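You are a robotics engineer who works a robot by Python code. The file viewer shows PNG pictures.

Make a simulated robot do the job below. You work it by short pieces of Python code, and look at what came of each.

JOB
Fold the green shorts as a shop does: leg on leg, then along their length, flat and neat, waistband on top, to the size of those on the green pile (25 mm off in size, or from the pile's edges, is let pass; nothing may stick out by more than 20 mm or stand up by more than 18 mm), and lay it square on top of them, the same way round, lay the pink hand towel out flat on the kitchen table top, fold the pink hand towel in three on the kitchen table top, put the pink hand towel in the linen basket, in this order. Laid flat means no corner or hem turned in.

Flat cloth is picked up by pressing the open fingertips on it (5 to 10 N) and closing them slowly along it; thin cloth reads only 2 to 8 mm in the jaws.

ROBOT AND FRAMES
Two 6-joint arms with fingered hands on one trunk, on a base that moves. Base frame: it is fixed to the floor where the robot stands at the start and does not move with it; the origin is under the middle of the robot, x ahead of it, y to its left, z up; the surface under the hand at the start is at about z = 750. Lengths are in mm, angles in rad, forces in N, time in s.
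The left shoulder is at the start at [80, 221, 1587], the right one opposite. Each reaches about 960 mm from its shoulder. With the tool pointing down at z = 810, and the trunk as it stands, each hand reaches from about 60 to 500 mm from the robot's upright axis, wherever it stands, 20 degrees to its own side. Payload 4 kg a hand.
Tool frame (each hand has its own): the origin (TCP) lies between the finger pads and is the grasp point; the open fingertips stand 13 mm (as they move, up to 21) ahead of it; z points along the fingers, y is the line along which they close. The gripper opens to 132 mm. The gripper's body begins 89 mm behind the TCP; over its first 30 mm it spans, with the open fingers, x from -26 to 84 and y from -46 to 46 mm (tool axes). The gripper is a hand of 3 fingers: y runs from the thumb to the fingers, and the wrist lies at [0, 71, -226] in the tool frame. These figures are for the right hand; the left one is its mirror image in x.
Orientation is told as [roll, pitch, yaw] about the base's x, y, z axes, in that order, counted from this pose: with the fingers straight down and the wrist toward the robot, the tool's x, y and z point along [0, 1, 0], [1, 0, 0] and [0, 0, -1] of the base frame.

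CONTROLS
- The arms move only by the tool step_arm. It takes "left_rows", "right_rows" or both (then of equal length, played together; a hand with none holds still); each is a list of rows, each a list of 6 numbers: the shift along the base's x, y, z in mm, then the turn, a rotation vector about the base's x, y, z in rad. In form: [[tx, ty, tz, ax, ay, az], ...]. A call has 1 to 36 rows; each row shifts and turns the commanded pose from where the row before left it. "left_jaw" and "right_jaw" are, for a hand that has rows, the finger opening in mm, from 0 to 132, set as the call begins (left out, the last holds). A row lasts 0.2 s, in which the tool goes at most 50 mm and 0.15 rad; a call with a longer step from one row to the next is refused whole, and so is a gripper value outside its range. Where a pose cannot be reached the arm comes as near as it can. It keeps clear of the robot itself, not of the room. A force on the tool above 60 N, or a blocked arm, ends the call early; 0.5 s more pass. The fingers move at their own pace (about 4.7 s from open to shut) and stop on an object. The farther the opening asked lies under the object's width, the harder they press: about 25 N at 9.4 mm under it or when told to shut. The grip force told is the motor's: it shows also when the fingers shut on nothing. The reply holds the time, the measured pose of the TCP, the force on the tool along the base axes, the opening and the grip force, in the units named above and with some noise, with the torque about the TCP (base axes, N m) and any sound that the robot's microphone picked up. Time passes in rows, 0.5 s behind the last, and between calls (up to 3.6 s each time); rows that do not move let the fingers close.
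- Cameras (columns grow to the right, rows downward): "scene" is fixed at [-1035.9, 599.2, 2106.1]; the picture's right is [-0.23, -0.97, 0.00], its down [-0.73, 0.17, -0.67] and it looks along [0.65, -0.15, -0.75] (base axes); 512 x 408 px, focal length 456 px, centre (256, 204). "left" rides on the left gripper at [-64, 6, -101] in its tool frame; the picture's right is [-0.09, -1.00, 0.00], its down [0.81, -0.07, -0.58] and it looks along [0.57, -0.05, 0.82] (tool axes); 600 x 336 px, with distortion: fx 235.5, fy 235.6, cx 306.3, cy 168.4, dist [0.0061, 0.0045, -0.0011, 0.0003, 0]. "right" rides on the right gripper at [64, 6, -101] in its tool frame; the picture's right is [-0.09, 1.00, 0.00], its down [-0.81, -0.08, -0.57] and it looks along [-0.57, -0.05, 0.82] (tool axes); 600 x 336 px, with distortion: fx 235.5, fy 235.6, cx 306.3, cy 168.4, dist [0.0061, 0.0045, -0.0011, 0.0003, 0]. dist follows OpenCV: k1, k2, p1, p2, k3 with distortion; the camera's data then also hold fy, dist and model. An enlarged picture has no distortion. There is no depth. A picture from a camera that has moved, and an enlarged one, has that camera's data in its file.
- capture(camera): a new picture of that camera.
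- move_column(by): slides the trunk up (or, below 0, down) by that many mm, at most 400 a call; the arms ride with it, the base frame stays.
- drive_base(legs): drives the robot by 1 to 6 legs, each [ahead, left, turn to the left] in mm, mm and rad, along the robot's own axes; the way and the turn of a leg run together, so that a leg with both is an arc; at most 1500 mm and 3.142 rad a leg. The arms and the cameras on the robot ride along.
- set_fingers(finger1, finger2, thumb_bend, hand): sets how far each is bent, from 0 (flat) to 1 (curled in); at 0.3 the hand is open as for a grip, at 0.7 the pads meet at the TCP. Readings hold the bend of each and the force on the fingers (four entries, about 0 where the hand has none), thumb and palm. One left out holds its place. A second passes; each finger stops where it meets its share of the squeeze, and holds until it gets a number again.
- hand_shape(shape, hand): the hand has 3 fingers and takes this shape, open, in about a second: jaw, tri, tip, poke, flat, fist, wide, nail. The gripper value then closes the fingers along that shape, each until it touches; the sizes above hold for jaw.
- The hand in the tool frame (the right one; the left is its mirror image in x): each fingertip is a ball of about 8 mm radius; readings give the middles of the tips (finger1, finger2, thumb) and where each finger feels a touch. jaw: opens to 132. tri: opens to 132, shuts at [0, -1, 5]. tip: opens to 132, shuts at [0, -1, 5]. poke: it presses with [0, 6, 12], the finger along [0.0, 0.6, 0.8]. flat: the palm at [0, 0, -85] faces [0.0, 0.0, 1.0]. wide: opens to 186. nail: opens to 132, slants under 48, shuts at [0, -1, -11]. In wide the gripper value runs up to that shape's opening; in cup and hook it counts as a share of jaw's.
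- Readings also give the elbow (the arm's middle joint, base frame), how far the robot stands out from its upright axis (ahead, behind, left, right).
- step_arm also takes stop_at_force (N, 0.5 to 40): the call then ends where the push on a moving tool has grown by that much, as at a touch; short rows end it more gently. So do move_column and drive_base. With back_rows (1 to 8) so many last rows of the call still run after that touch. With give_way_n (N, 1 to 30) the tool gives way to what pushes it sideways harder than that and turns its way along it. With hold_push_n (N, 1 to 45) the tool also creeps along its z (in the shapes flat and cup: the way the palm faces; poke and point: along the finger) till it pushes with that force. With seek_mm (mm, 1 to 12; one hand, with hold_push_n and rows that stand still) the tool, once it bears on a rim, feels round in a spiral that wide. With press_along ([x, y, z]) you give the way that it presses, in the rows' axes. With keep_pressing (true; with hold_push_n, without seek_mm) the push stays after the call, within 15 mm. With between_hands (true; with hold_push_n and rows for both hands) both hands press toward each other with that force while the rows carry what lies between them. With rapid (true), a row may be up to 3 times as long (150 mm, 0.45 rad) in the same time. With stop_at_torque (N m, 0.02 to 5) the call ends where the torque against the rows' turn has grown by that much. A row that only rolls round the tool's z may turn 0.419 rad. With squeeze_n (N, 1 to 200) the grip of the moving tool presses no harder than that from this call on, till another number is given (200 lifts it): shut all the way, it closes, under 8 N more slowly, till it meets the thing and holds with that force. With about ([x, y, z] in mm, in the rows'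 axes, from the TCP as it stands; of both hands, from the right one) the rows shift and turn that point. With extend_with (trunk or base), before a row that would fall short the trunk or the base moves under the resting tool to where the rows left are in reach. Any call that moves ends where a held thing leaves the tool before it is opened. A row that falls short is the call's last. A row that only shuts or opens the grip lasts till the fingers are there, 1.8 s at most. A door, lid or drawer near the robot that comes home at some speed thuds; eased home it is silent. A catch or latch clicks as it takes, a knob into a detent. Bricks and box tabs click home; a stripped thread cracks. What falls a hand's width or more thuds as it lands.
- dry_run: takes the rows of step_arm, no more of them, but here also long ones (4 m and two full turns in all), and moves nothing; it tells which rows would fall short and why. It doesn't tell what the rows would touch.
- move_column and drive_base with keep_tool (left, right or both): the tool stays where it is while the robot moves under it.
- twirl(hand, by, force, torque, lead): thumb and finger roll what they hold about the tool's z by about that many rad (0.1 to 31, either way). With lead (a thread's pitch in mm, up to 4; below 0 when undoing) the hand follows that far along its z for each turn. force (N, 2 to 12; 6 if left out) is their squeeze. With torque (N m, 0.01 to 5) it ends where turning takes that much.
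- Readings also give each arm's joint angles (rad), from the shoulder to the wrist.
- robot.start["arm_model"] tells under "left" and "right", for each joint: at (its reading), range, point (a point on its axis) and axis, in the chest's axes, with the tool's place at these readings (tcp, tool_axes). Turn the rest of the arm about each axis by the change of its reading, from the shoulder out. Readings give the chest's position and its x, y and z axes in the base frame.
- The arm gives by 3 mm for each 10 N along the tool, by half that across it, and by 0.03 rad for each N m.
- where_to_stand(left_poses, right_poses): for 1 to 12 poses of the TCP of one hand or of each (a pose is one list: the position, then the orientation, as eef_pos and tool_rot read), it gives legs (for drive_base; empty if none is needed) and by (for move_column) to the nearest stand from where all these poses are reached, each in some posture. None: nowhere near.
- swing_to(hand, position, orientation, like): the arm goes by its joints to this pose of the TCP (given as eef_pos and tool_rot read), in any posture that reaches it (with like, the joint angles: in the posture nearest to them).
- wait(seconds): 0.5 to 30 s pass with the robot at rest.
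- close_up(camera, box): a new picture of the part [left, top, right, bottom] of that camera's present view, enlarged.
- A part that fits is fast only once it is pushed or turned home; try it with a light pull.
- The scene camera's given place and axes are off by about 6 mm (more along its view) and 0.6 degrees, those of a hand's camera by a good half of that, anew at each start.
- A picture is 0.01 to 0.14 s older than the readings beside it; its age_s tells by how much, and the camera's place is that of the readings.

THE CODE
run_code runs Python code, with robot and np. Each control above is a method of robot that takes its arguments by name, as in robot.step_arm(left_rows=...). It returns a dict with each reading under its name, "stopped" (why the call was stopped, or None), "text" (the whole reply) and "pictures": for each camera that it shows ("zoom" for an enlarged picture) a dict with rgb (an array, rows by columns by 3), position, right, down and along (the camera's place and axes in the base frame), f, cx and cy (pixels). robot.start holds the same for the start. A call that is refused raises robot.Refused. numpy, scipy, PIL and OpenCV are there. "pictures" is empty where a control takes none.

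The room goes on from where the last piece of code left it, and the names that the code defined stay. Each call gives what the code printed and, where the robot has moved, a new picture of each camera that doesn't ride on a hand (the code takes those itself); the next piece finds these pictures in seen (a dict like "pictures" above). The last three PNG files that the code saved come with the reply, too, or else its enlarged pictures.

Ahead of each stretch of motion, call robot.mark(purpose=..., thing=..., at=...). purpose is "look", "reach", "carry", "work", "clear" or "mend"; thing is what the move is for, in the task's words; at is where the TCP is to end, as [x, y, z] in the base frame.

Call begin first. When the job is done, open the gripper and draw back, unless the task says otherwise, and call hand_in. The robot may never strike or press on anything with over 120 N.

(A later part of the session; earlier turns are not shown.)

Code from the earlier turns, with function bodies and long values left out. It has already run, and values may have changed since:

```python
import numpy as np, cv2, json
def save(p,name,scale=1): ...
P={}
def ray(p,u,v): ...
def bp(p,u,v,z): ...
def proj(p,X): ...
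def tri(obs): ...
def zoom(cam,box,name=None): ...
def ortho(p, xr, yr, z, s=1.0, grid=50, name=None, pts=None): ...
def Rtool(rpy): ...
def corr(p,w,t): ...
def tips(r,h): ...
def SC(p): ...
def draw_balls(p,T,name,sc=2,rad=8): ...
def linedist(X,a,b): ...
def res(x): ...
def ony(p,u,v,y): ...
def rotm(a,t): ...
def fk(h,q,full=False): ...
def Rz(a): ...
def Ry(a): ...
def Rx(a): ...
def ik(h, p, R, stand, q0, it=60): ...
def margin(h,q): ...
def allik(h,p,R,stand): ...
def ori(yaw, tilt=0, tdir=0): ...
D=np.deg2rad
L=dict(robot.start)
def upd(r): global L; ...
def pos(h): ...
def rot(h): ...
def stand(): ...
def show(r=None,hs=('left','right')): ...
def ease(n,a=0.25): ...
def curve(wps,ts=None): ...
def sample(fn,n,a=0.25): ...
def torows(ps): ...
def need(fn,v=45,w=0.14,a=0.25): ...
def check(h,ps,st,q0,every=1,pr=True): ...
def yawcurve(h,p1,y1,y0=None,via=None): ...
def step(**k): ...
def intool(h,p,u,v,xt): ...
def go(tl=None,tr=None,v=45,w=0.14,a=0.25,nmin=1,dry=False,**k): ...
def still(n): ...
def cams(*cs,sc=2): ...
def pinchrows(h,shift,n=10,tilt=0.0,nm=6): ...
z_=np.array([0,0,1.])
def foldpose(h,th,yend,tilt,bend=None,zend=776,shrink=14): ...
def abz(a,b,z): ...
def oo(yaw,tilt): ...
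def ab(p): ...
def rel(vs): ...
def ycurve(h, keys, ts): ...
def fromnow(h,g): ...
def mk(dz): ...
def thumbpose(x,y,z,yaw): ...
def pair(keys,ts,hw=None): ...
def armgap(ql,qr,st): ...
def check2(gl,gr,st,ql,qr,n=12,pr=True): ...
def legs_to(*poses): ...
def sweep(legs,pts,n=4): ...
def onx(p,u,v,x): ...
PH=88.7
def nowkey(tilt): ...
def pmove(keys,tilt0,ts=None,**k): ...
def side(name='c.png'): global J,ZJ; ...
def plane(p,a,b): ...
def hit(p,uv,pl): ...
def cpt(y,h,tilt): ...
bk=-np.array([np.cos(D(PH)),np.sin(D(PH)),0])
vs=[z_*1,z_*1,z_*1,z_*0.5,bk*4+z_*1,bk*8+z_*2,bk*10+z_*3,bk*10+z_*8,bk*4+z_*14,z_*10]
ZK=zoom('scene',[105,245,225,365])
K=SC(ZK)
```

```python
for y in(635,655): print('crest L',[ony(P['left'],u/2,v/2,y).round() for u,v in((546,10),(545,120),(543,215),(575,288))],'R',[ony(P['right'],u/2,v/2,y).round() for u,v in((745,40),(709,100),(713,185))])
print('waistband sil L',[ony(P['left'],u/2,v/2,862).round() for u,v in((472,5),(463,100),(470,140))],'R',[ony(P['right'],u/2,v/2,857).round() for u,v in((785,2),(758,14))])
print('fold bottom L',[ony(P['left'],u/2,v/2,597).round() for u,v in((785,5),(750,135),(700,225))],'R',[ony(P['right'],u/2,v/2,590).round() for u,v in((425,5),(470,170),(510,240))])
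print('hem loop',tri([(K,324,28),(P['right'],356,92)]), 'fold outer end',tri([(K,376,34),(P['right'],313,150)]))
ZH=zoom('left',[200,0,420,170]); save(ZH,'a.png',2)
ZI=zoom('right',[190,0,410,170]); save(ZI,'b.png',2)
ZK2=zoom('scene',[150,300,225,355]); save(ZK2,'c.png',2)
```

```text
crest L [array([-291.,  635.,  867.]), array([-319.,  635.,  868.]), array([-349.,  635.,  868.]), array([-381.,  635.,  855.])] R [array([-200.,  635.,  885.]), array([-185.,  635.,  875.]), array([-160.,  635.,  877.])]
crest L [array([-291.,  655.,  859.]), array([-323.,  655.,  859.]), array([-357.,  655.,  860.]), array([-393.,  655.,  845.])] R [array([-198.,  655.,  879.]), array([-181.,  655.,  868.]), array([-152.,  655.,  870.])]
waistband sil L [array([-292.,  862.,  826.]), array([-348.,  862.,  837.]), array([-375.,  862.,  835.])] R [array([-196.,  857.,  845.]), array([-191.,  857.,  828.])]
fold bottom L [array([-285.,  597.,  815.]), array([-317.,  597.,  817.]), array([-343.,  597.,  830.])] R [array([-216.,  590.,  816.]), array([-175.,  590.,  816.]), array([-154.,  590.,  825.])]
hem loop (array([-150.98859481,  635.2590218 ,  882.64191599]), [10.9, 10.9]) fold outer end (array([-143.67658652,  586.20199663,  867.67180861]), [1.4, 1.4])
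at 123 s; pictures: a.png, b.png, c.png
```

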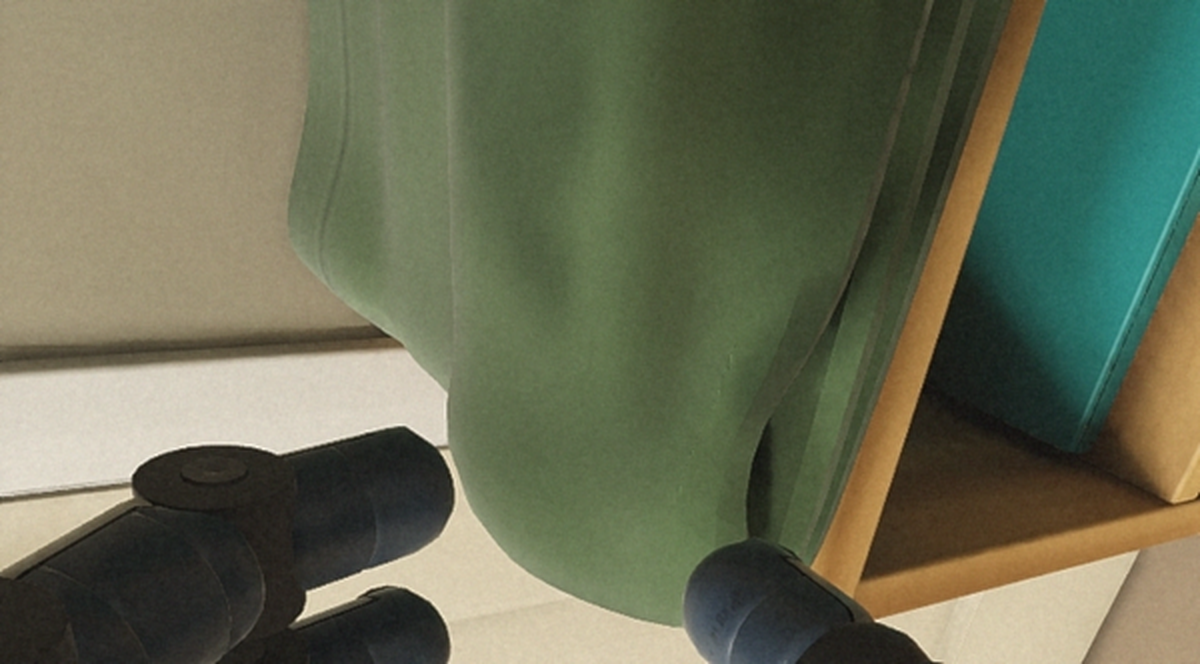

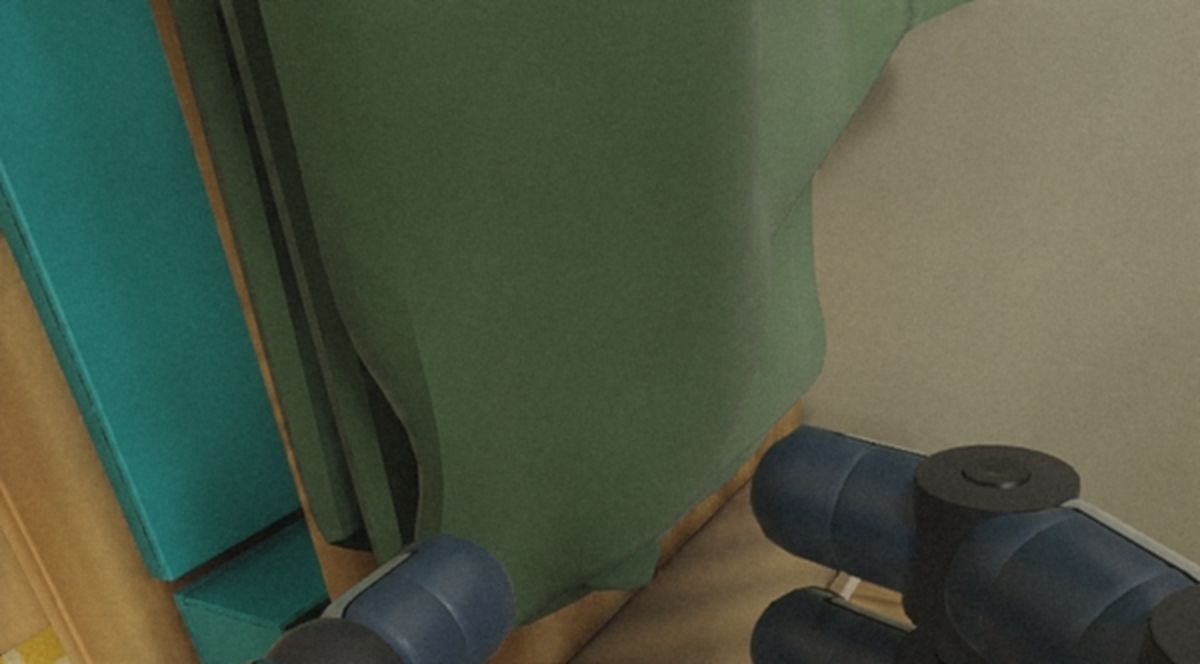

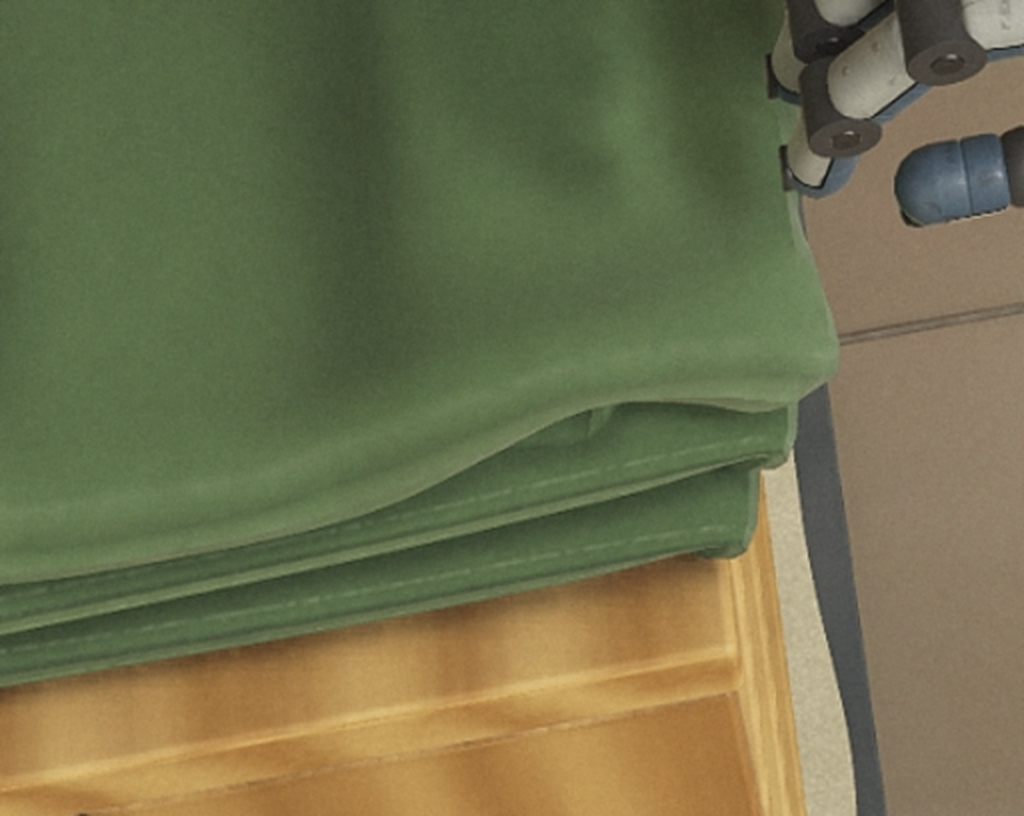

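```python
robot.mark(purpose='work',thing='green shorts',at=[-345,728,835])
upd(robot.move_column(by=-160,keep_tool='both')); show()
HW=96
def cp2(y,z,tilt,x=-250): return [x,y,z,PH,tilt]
pmove([cp2(615,895,52),cp2(685,890,40),cp2(722,848,32)],61,v=25,a=0.25,left_jaw=0,right_jaw=0); show()
step(left_rows=still(8),right_rows=still(8),hold_push_n=7,press_along=[0,0,-1]); show(); print(tips(L,'left'),tips(L,'right'))
cams(); ZK=zoom('scene',[105,245,225,365]); save(ZK,'c.png',2); K=SC(ZK)
```

```text
t 125.9 stopped None stand [-240.4     72.9      1.546 1427.2  ]
  left [-353.8  573.3  875.7] [ 0.007 -1.068  1.541] F [2.4, 1.2, -1.6] w 31.3 g 0.0 q [-0.36 -0.3   0.    1.95 -0.14 -1.31  0.38]
  right [-149.   568.5  875.9] [-0.007 -1.063  1.551] F [0.2, -2.1, 2.7] w 29.6 g 0.1 q [-0.51 -0.24  0.    1.9  -0.18 -1.35  0.52]
wrist to shelf 156
t 128.5 stopped None stand [-240.4     72.9      1.546 1427.4  ]
  left [-345.5  723.4  847.4] [-0.004 -0.559  1.548] F [0.8, 0.8, -0.4] w 0.0 g 25.1 q [-0.19  0.37  0.    1.27  0.03 -1.78  0.2 ]
  right [-154.2  719.1  847.6] [-0.004 -0.56   1.55 ] F [0.4, -1.5, 2.3] w 0.0 g 25.5 q [-0.29  0.41  0.    1.21  0.04 -1.75  0.29]
t 130.6 stopped None stand [-240.4     72.9      1.546 1427.5  ]
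  left [-345.8  724.2  831.1] [-0.005 -0.56   1.55 ] F [1.0, -0.1, 7.6] w 0.0 g 24.9 q [-0.19  0.37  0.    1.22  0.03 -1.72  0.2 ]
  right [-153.5  719.6  840.4] [-0.004 -0.56   1.55 ] F [-0.2, -1.9, 2.5] w 0.0 g 25.0 q [-0.29  0.42  0.    1.18  0.04 -1.73  0.29]
[array([-333.87560041,  724.65539751,  828.66046983]), array([-357.34312904,  726.35063386,  828.80632478]), array([-345.94209868,  722.20098354,  829.96257257])] [array([-165.85179409,  721.4455378 ,  837.67838781]), array([-141.56407727,  720.70782276,  838.23748357]), array([-154.62635024,  718.45954859,  840.37343489])]
at 131 s; pictures: scene, left.png, right.png, c.png
```

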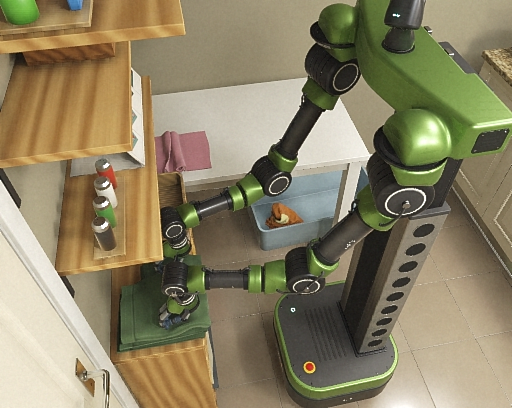

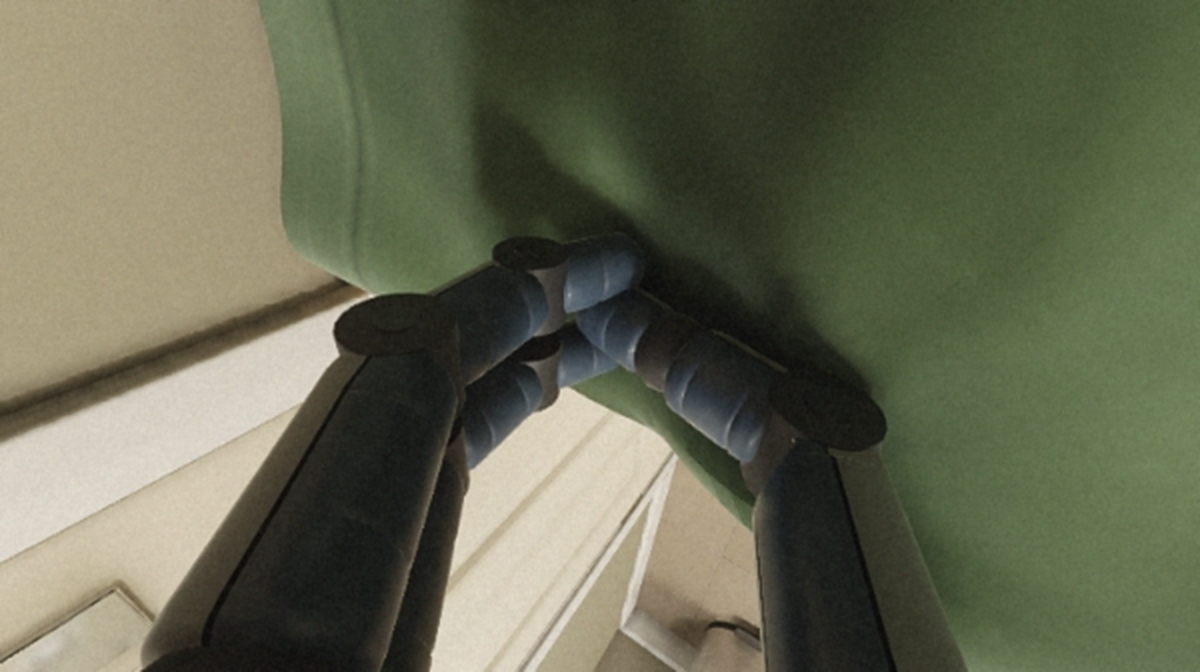

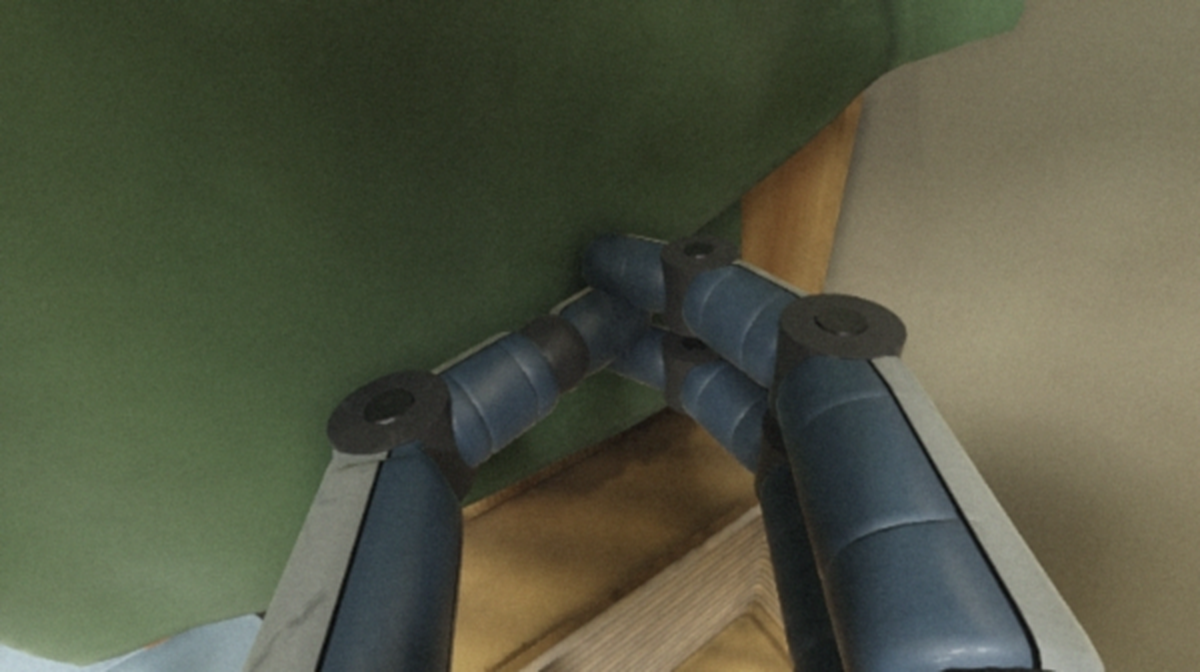

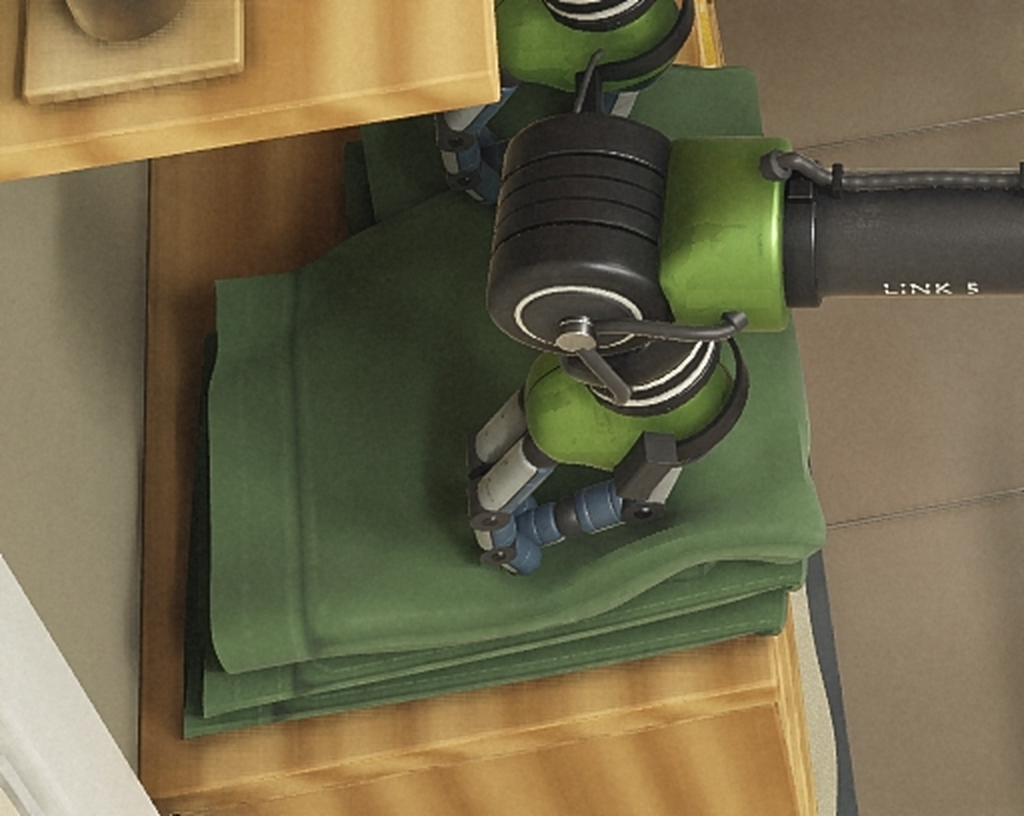

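```python
step(right_rows=rel([-z_*4,-z_*3.5])+still(5),left_rows=still(7),hold_push_n=8,press_along=[0,0,-1]); show()
fw=-bk
vs=[fw*1.5]+[fw*3]*6+[fw*1.5]
step(left_rows=rel(vs),right_rows=rel(vs),hold_push_n=8,press_along=[0,0,-1]); show()
cams(); ZK=zoom('scene',[105,245,225,365]); save(ZK,'c.png',2); K=SC(ZK)
```

```text
t 132.7 stopped None stand [-240.4     72.9      1.546 1427.4  ]
  left [-345.8  724.7  831. ] [-0.005 -0.56   1.55 ] F [0.8, -0.2, 7.6] w 0.0 g 24.5 q [-0.19  0.38  0.    1.21  0.03 -1.72  0.2 ]
  right [-153.7  719.2  830.2] [-0.004 -0.56   1.55 ] F [0.3, -1.9, 4.3] w 0.0 g 24.9 q [-0.29  0.42  0.    1.14  0.04 -1.7   0.29]
t 135.0 stopped None stand [-240.4     72.9      1.546 1427.4  ]
  left [-344.7  742.8  830.6] [-0.007 -0.559  1.548] F [1.0, -4.8, 8.2] w 0.0 g 25.5 q [-0.18  0.44  0.    1.11  0.03 -1.69  0.18]
  right [-153.4  739.   828. ] [-0.002 -0.56   1.55 ] F [0.5, -4.6, 5.3] w 0.0 g 25.1 q [-0.28  0.49  0.    1.02  0.04 -1.65  0.28]
at 135 s; pictures: scene, left.png, right.png, c.png
```

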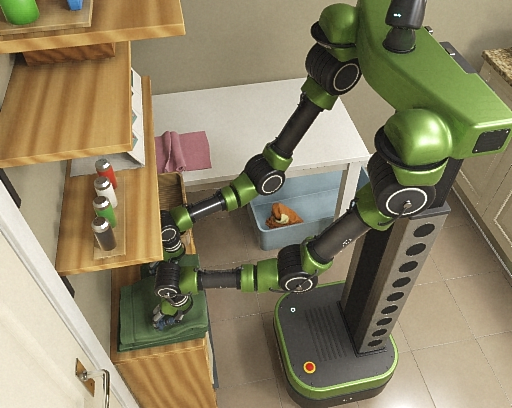

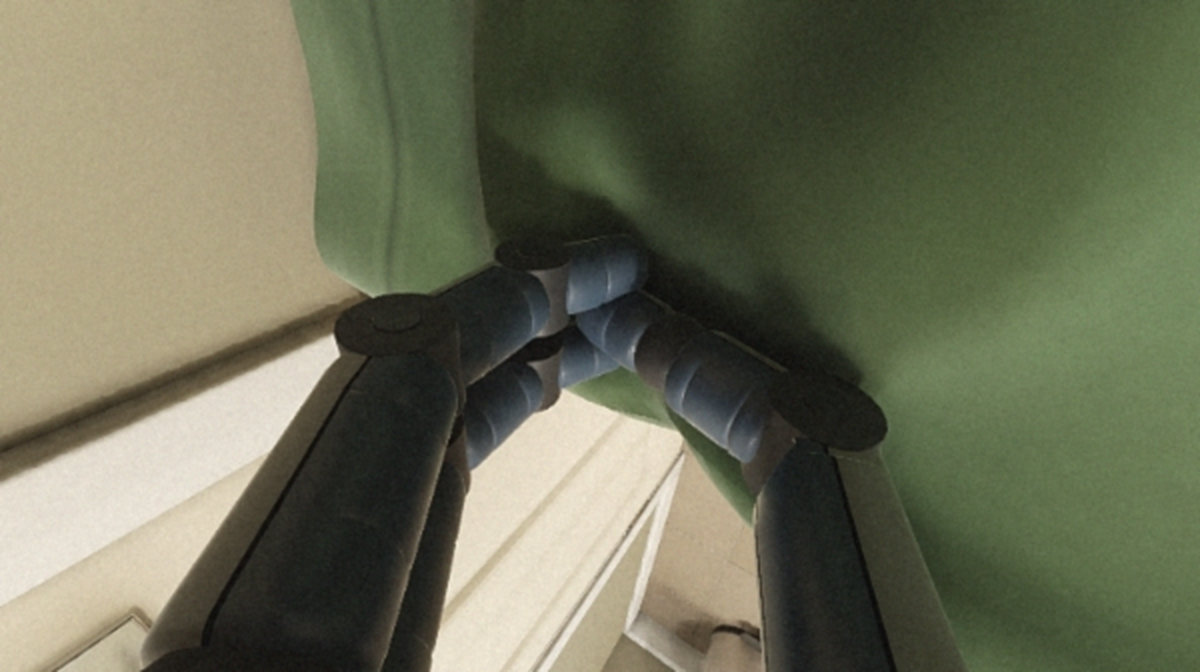

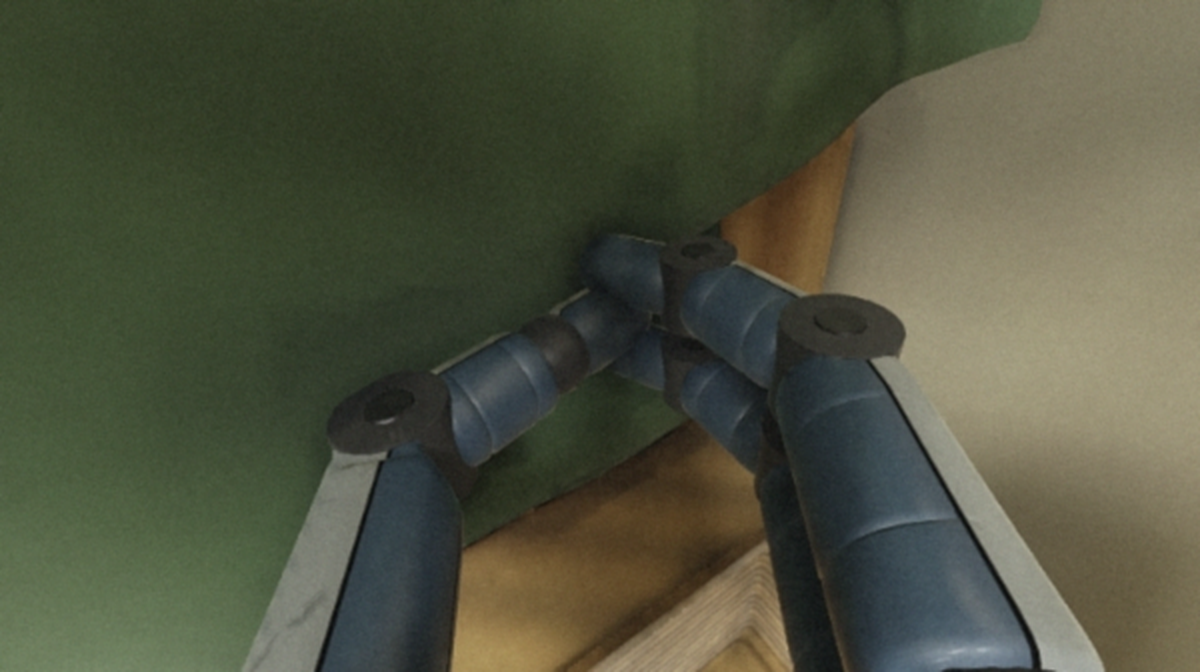

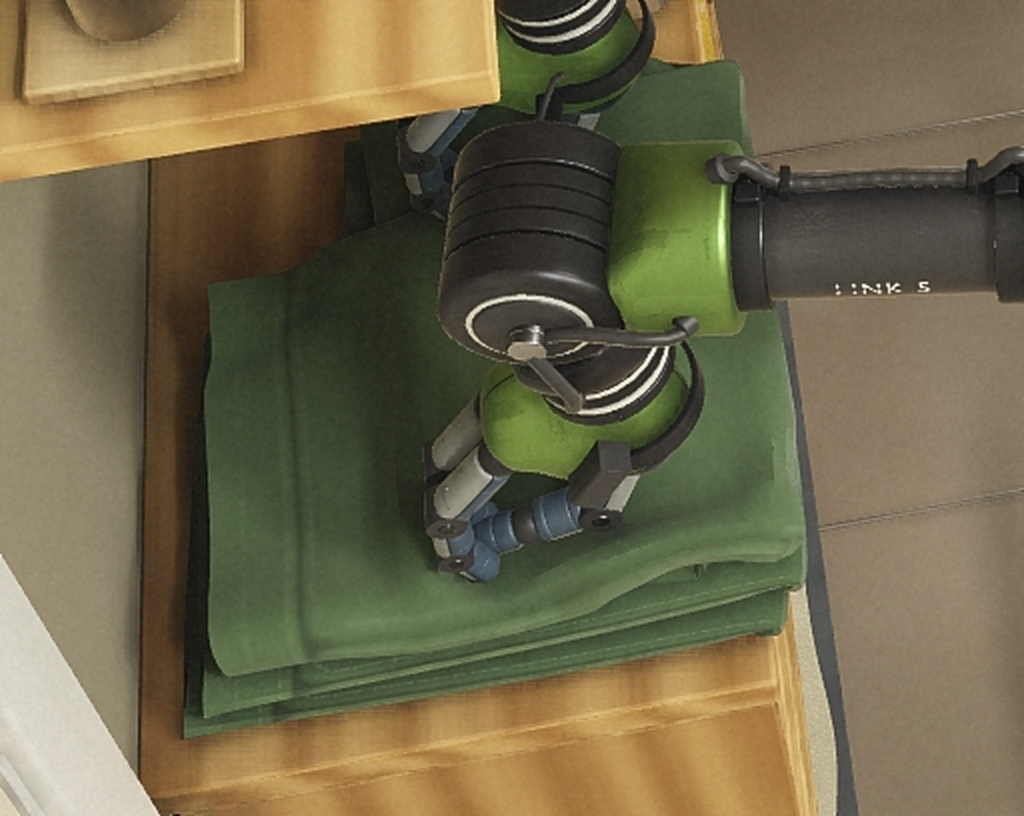

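```python
robot.mark(purpose='mend',thing='green shorts',at=[-352,608,834])
vs=[bk*1.5]+[bk*3.5]*6+[bk*1.5]
step(left_rows=rel(vs),right_rows=rel(vs),hold_push_n=7,press_along=[0,0,-1]); show()
HW=102
pmove([cp2(712,872,33),cp2(650,895,45),cp2(580,880,60),cp2(560,850,66)],32,v=25,a=0.25,left_jaw=44,right_jaw=44); show()
cams(); ZK=zoom('scene',[105,245,225,365]); save(ZK,'c.png',2); K=SC(ZK)
```

```text
t 137.2 stopped None stand [-240.4     72.9      1.546 1427.5  ]
  left [-345.5  723.5  830.6] [-0.007 -0.565  1.552] F [0.7, 5.1, 7.0] w 0.0 g 25.0 q [-0.19  0.37  0.    1.23  0.03 -1.72  0.2 ]
  right [-154.   718.6  827.9] [ 0.002 -0.567  1.546] F [0.5, 2.3, 7.4] w 0.0 g 24.6 q [-0.29  0.41  0.    1.15  0.04 -1.68  0.29]
wrist to shelf 151
t 140.6 stopped None stand [-240.4     72.9      1.546 1427.4  ]
  left [-351.8  558.7  846.5] [ 0.002 -1.145  1.55 ] F [2.8, 2.1, -1.2] w 44.5 g 0.0 q [-0.41 -0.35  0.    1.86 -0.2  -1.11  0.47]
  right [-147.8  554.9  847.8] [-0.017 -1.148  1.564] F [0.7, -1.7, 3.1] w 43.9 g 0.1 q [-0.56 -0.3   0.    1.82 -0.26 -1.15  0.61]
at 141 s; pictures: scene, left.png, right.png, c.png
```

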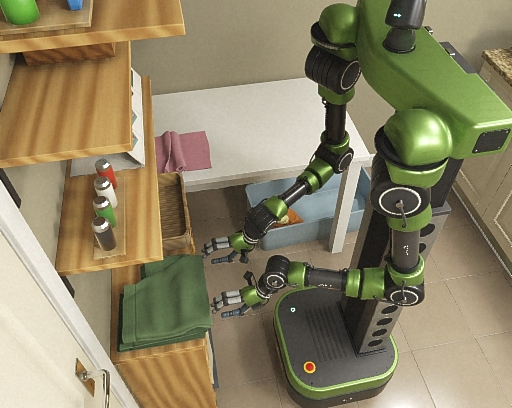

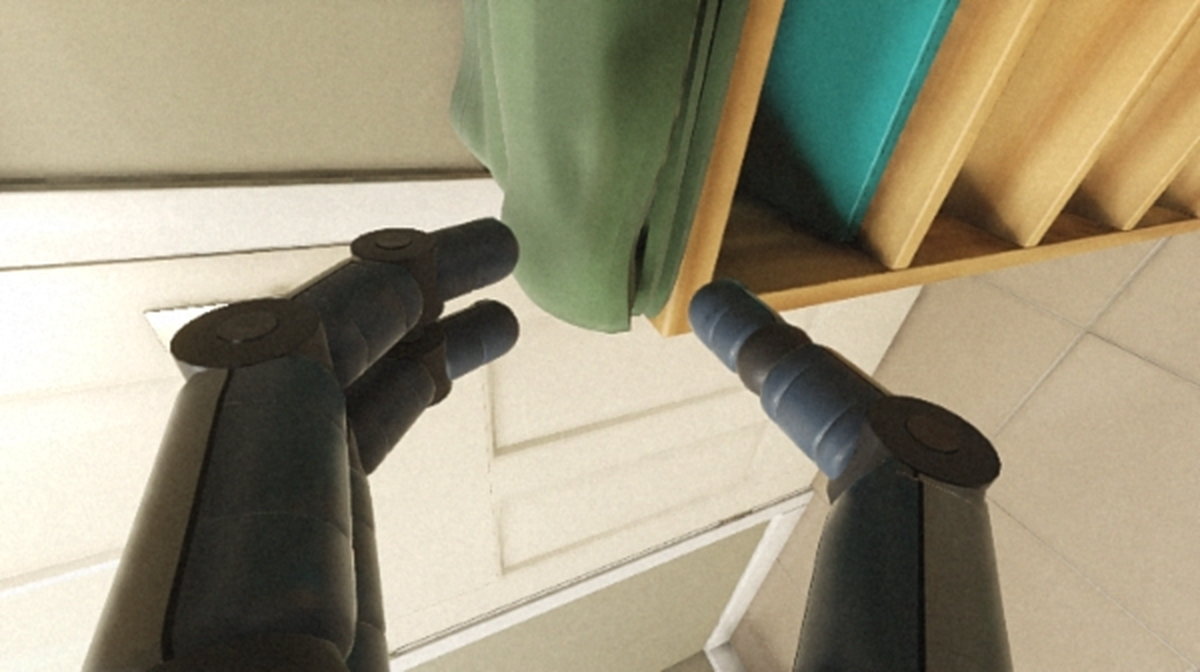

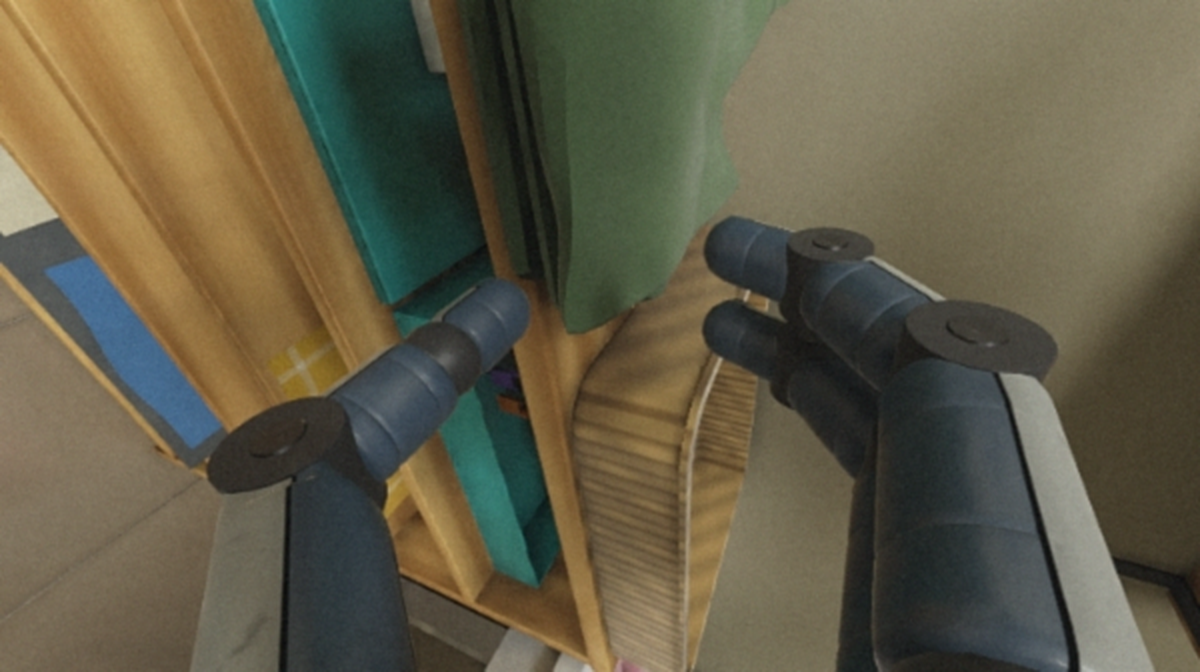

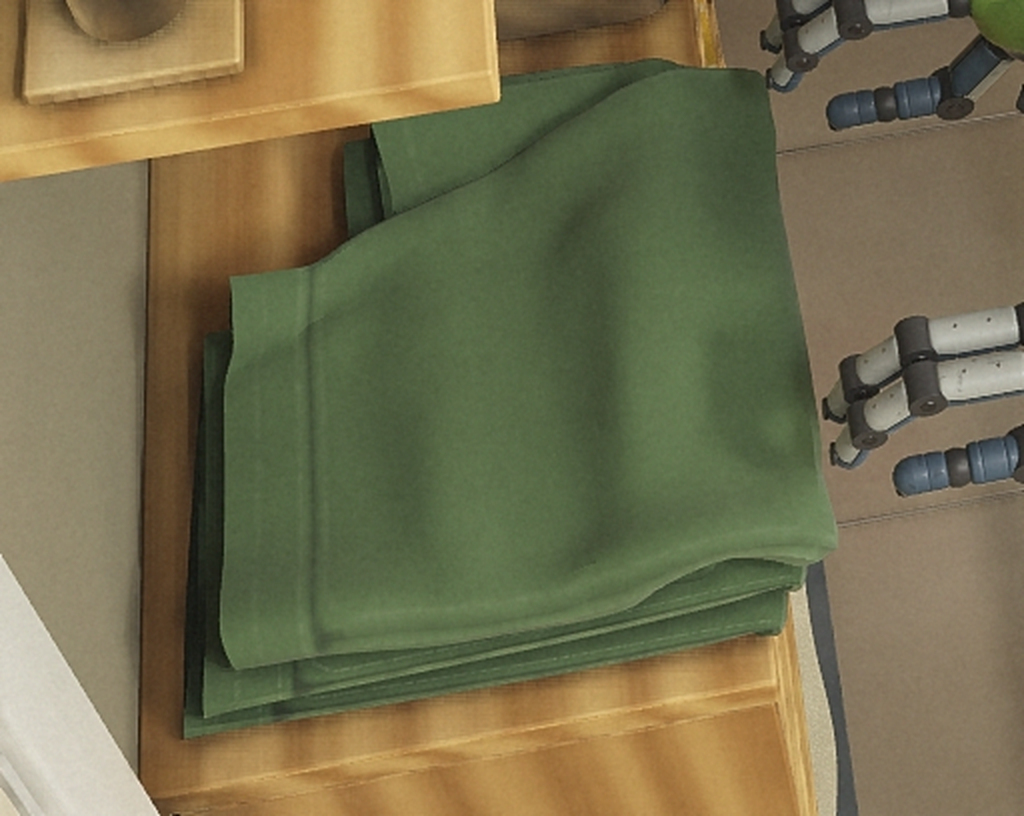

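```python
print('apex',bp(K,418,272,820).round(),bp(K,386,50,820).round(),tri([(K,417,275),(P['left'],314,164)]),tri([(K,381,36),(P['right'],286,165)]))
PH2=87.8
def ck(y,z,tilt,x=-250,ph=PH2): return [x,y,z,ph,tilt]
pmove([ck(574,832,66),ck(594,826,66),ck(594.5,806,66)],66,v=12,a=0.25); show()
step(left_rows=still(5),right_rows=still(5),hold_push_n=6,press_along=[0,0,-1]); show(); print(np.round(tips(L,'left')),np.round(tips(L,'right')))
cams(); ZK=zoom('scene',[145,245,245,345]); save(ZK,'c.png',2); K=SC(ZK)
```

```text
apex [-377.  588.  820.] [-133.  579.  820.] (array([-380.47996023,  590.2699551 ,  822.419598  ]), [0.9, 0.9]) (array([-116.00965125,  582.19417473,  817.52422241]), [2.6, 2.6])
wrist to shelf 368
t 142.6 stopped None stand [-240.4     72.9      1.546 1427.5  ]
  left [-352.5  599.6  806.6] [-0.002 -1.154  1.536] F [3.3, 1.6, 0.1] w 45.6 g 0.1 q [-0.34 -0.24  0.    1.65 -0.17 -0.98  0.39]
  right [-148.7  591.2  806. ] [ 0.002 -1.148  1.531] F [0.4, -1.4, 3.8] w 43.9 g 0.1 q [-0.5  -0.19  0.    1.61 -0.25 -1.03  0.6 ]
t 144.2 stopped None stand [-240.4     72.9      1.546 1427.4  ]
  left [-351.9  599.1  801.9] [-0.003 -1.159  1.536] F [2.6, 1.8, 4.5] w 44.5 g 0.0 q [-0.34 -0.24  0.    1.63 -0.18 -0.96  0.4 ]
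  right [-148.4  590.8  804.7] [ 0.002 -1.148  1.531] F [0.1, -1.5, 4.3] w 44.9 g 0.0 q [-0.5  -0.18  0.    1.6  -0.25 -1.03  0.6 ]
[[-339.  615.  828.]
 [-364.  617.  828.]
 [-352.  590.  772.]] [[-160.  608.  830.]
 [-136.  608.  830.]
 [-149.  582.  774.]]
at 144 s; pictures: scene, left.png, right.png, c.png
```

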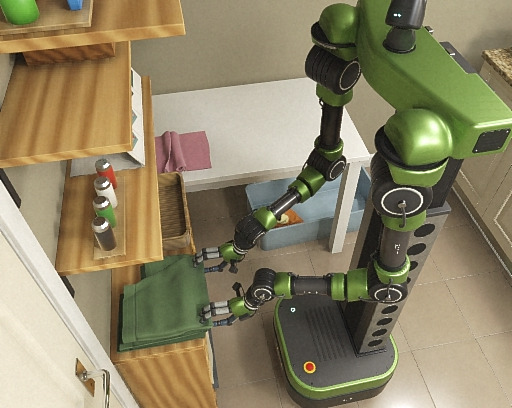

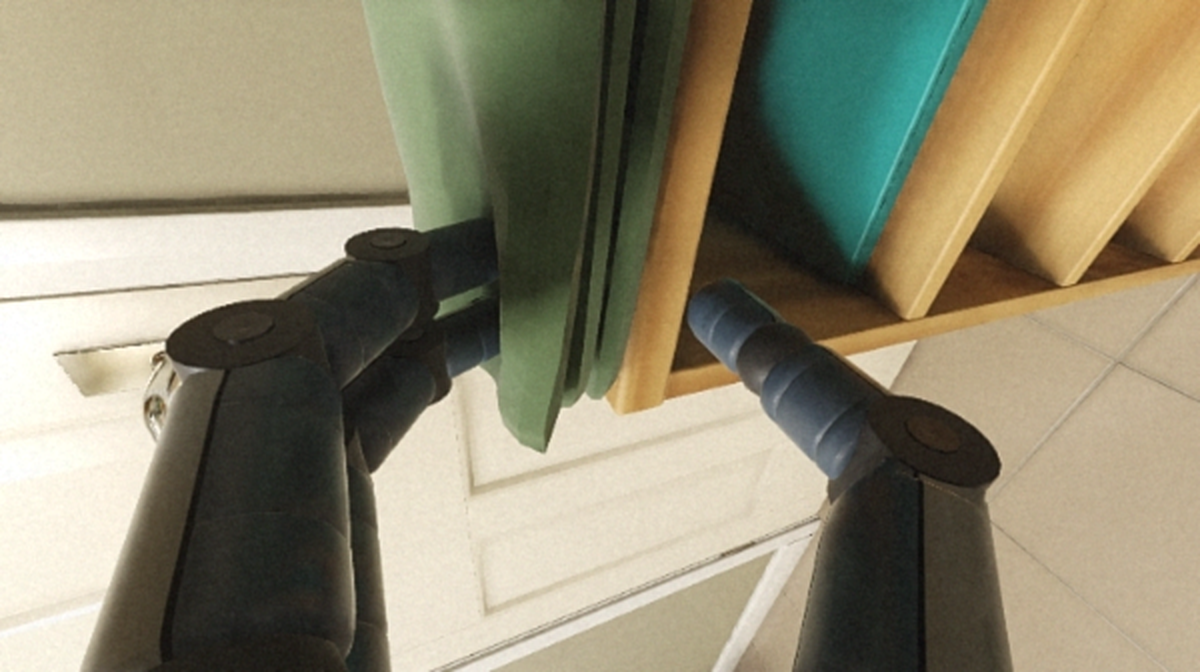

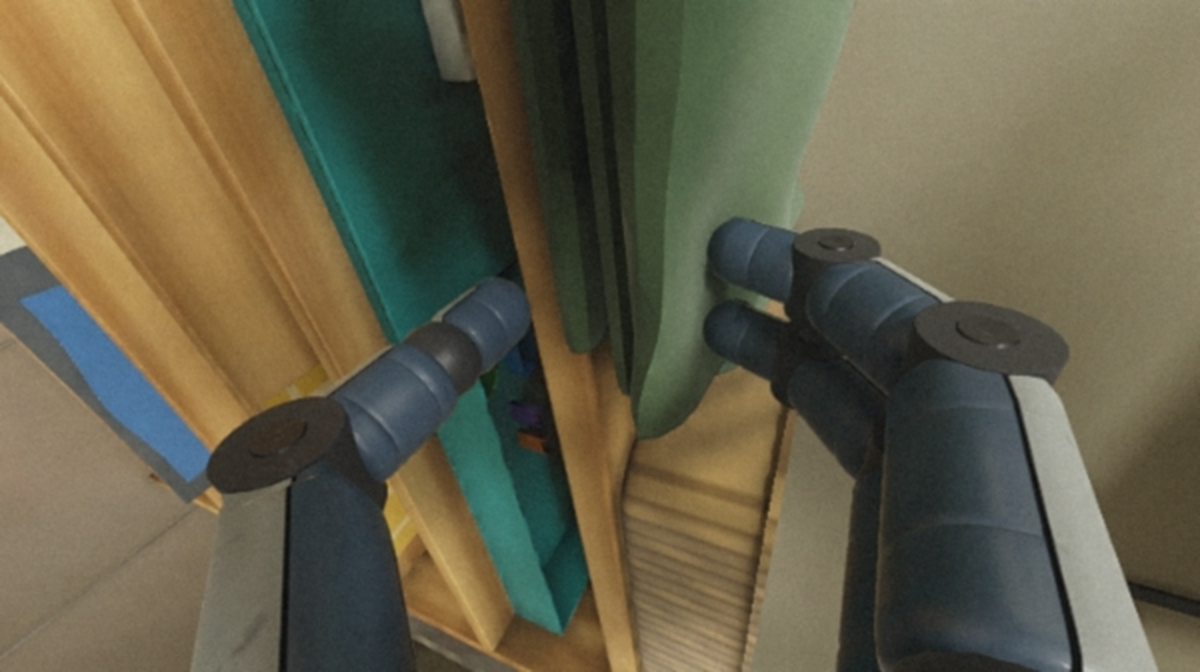

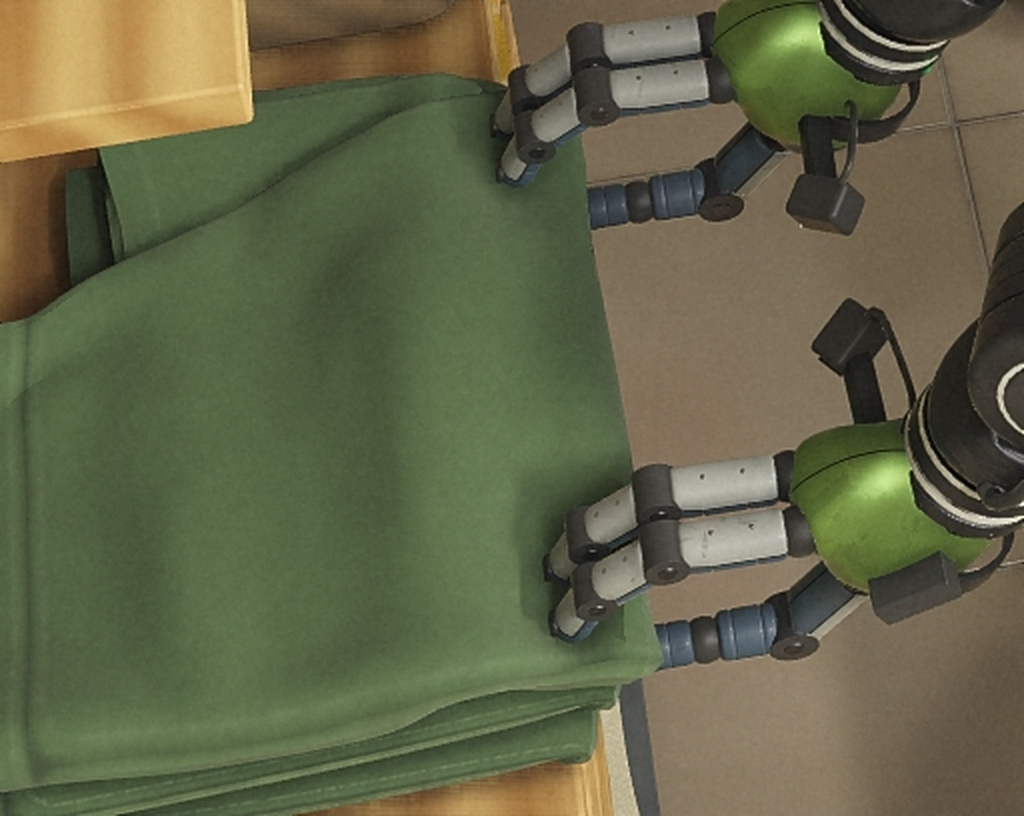

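```python
bk2=-np.array([np.cos(D(PH2)),np.sin(D(PH2)),0])
vsl=[np.zeros(3),bk2*2]+[bk2*3.3]*3+[bk2*1.5]
vsr=[-z_*3.5,bk2*2]+[bk2*3.3]*3+[bk2*1.5]
step(left_rows=rel(vsl),right_rows=rel(vsr),hold_push_n=6,press_along=[0,0,-1]); show()
u=rot('left')[:,1]
vs=[u*1.5+z_*2]+[u*2.9]*5+[u*1.5]+[np.zeros(3)]*4
step(left_rows=rel(vs),right_rows=rel(vs),left_jaw=0,right_jaw=0); show(); print(np.round(tips(L,'left')),np.round(tips(L,'right')))
cams(); ZK=zoom('scene',[110,245,235,365]); save(ZK,'c.png',2); K=SC(ZK)
```

```text
t 146.2 stopped None stand [-240.4     72.9      1.546 1427.4  ]
  left [-352.4  586.8  800.4] [-0.002 -1.157  1.534] F [3.3, 4.2, 3.7] w 44.9 g 0.1 q [-0.35 -0.26  0.    1.65 -0.18 -0.96  0.42]
  right [-148.6  578.2  800.9] [ 0.003 -1.148  1.531] F [1.0, -0.7, 4.4] w 43.9 g 0.2 q [-0.52 -0.21  0.    1.61 -0.26 -1.02  0.63]
t 149.0 stopped None stand [-240.4     72.9      1.546 1427.5  ]
  left [-352.5  593.2  816.6] [-0.002 -1.154  1.536] F [3.0, 2.9, -1.7] w 15.0 g 12.3 q [-0.34 -0.26  0.    1.7  -0.17 -1.01  0.39]
  right [-149.1  584.8  820.7] [ 0.003 -1.154  1.531] F [0.1, -3.2, 7.2] w 0.3 g 25.7 q [-0.52 -0.21  0.    1.67 -0.25 -1.07  0.6 ]
[[-339.  605.  836.]
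 [-364.  606.  836.]
 [-352.  594.  815.]] [[-161.  594.  826.]
 [-137.  594.  826.]
 [-149.  584.  809.]]
at 149 s; pictures: scene, left.png, right.png, c.png
```

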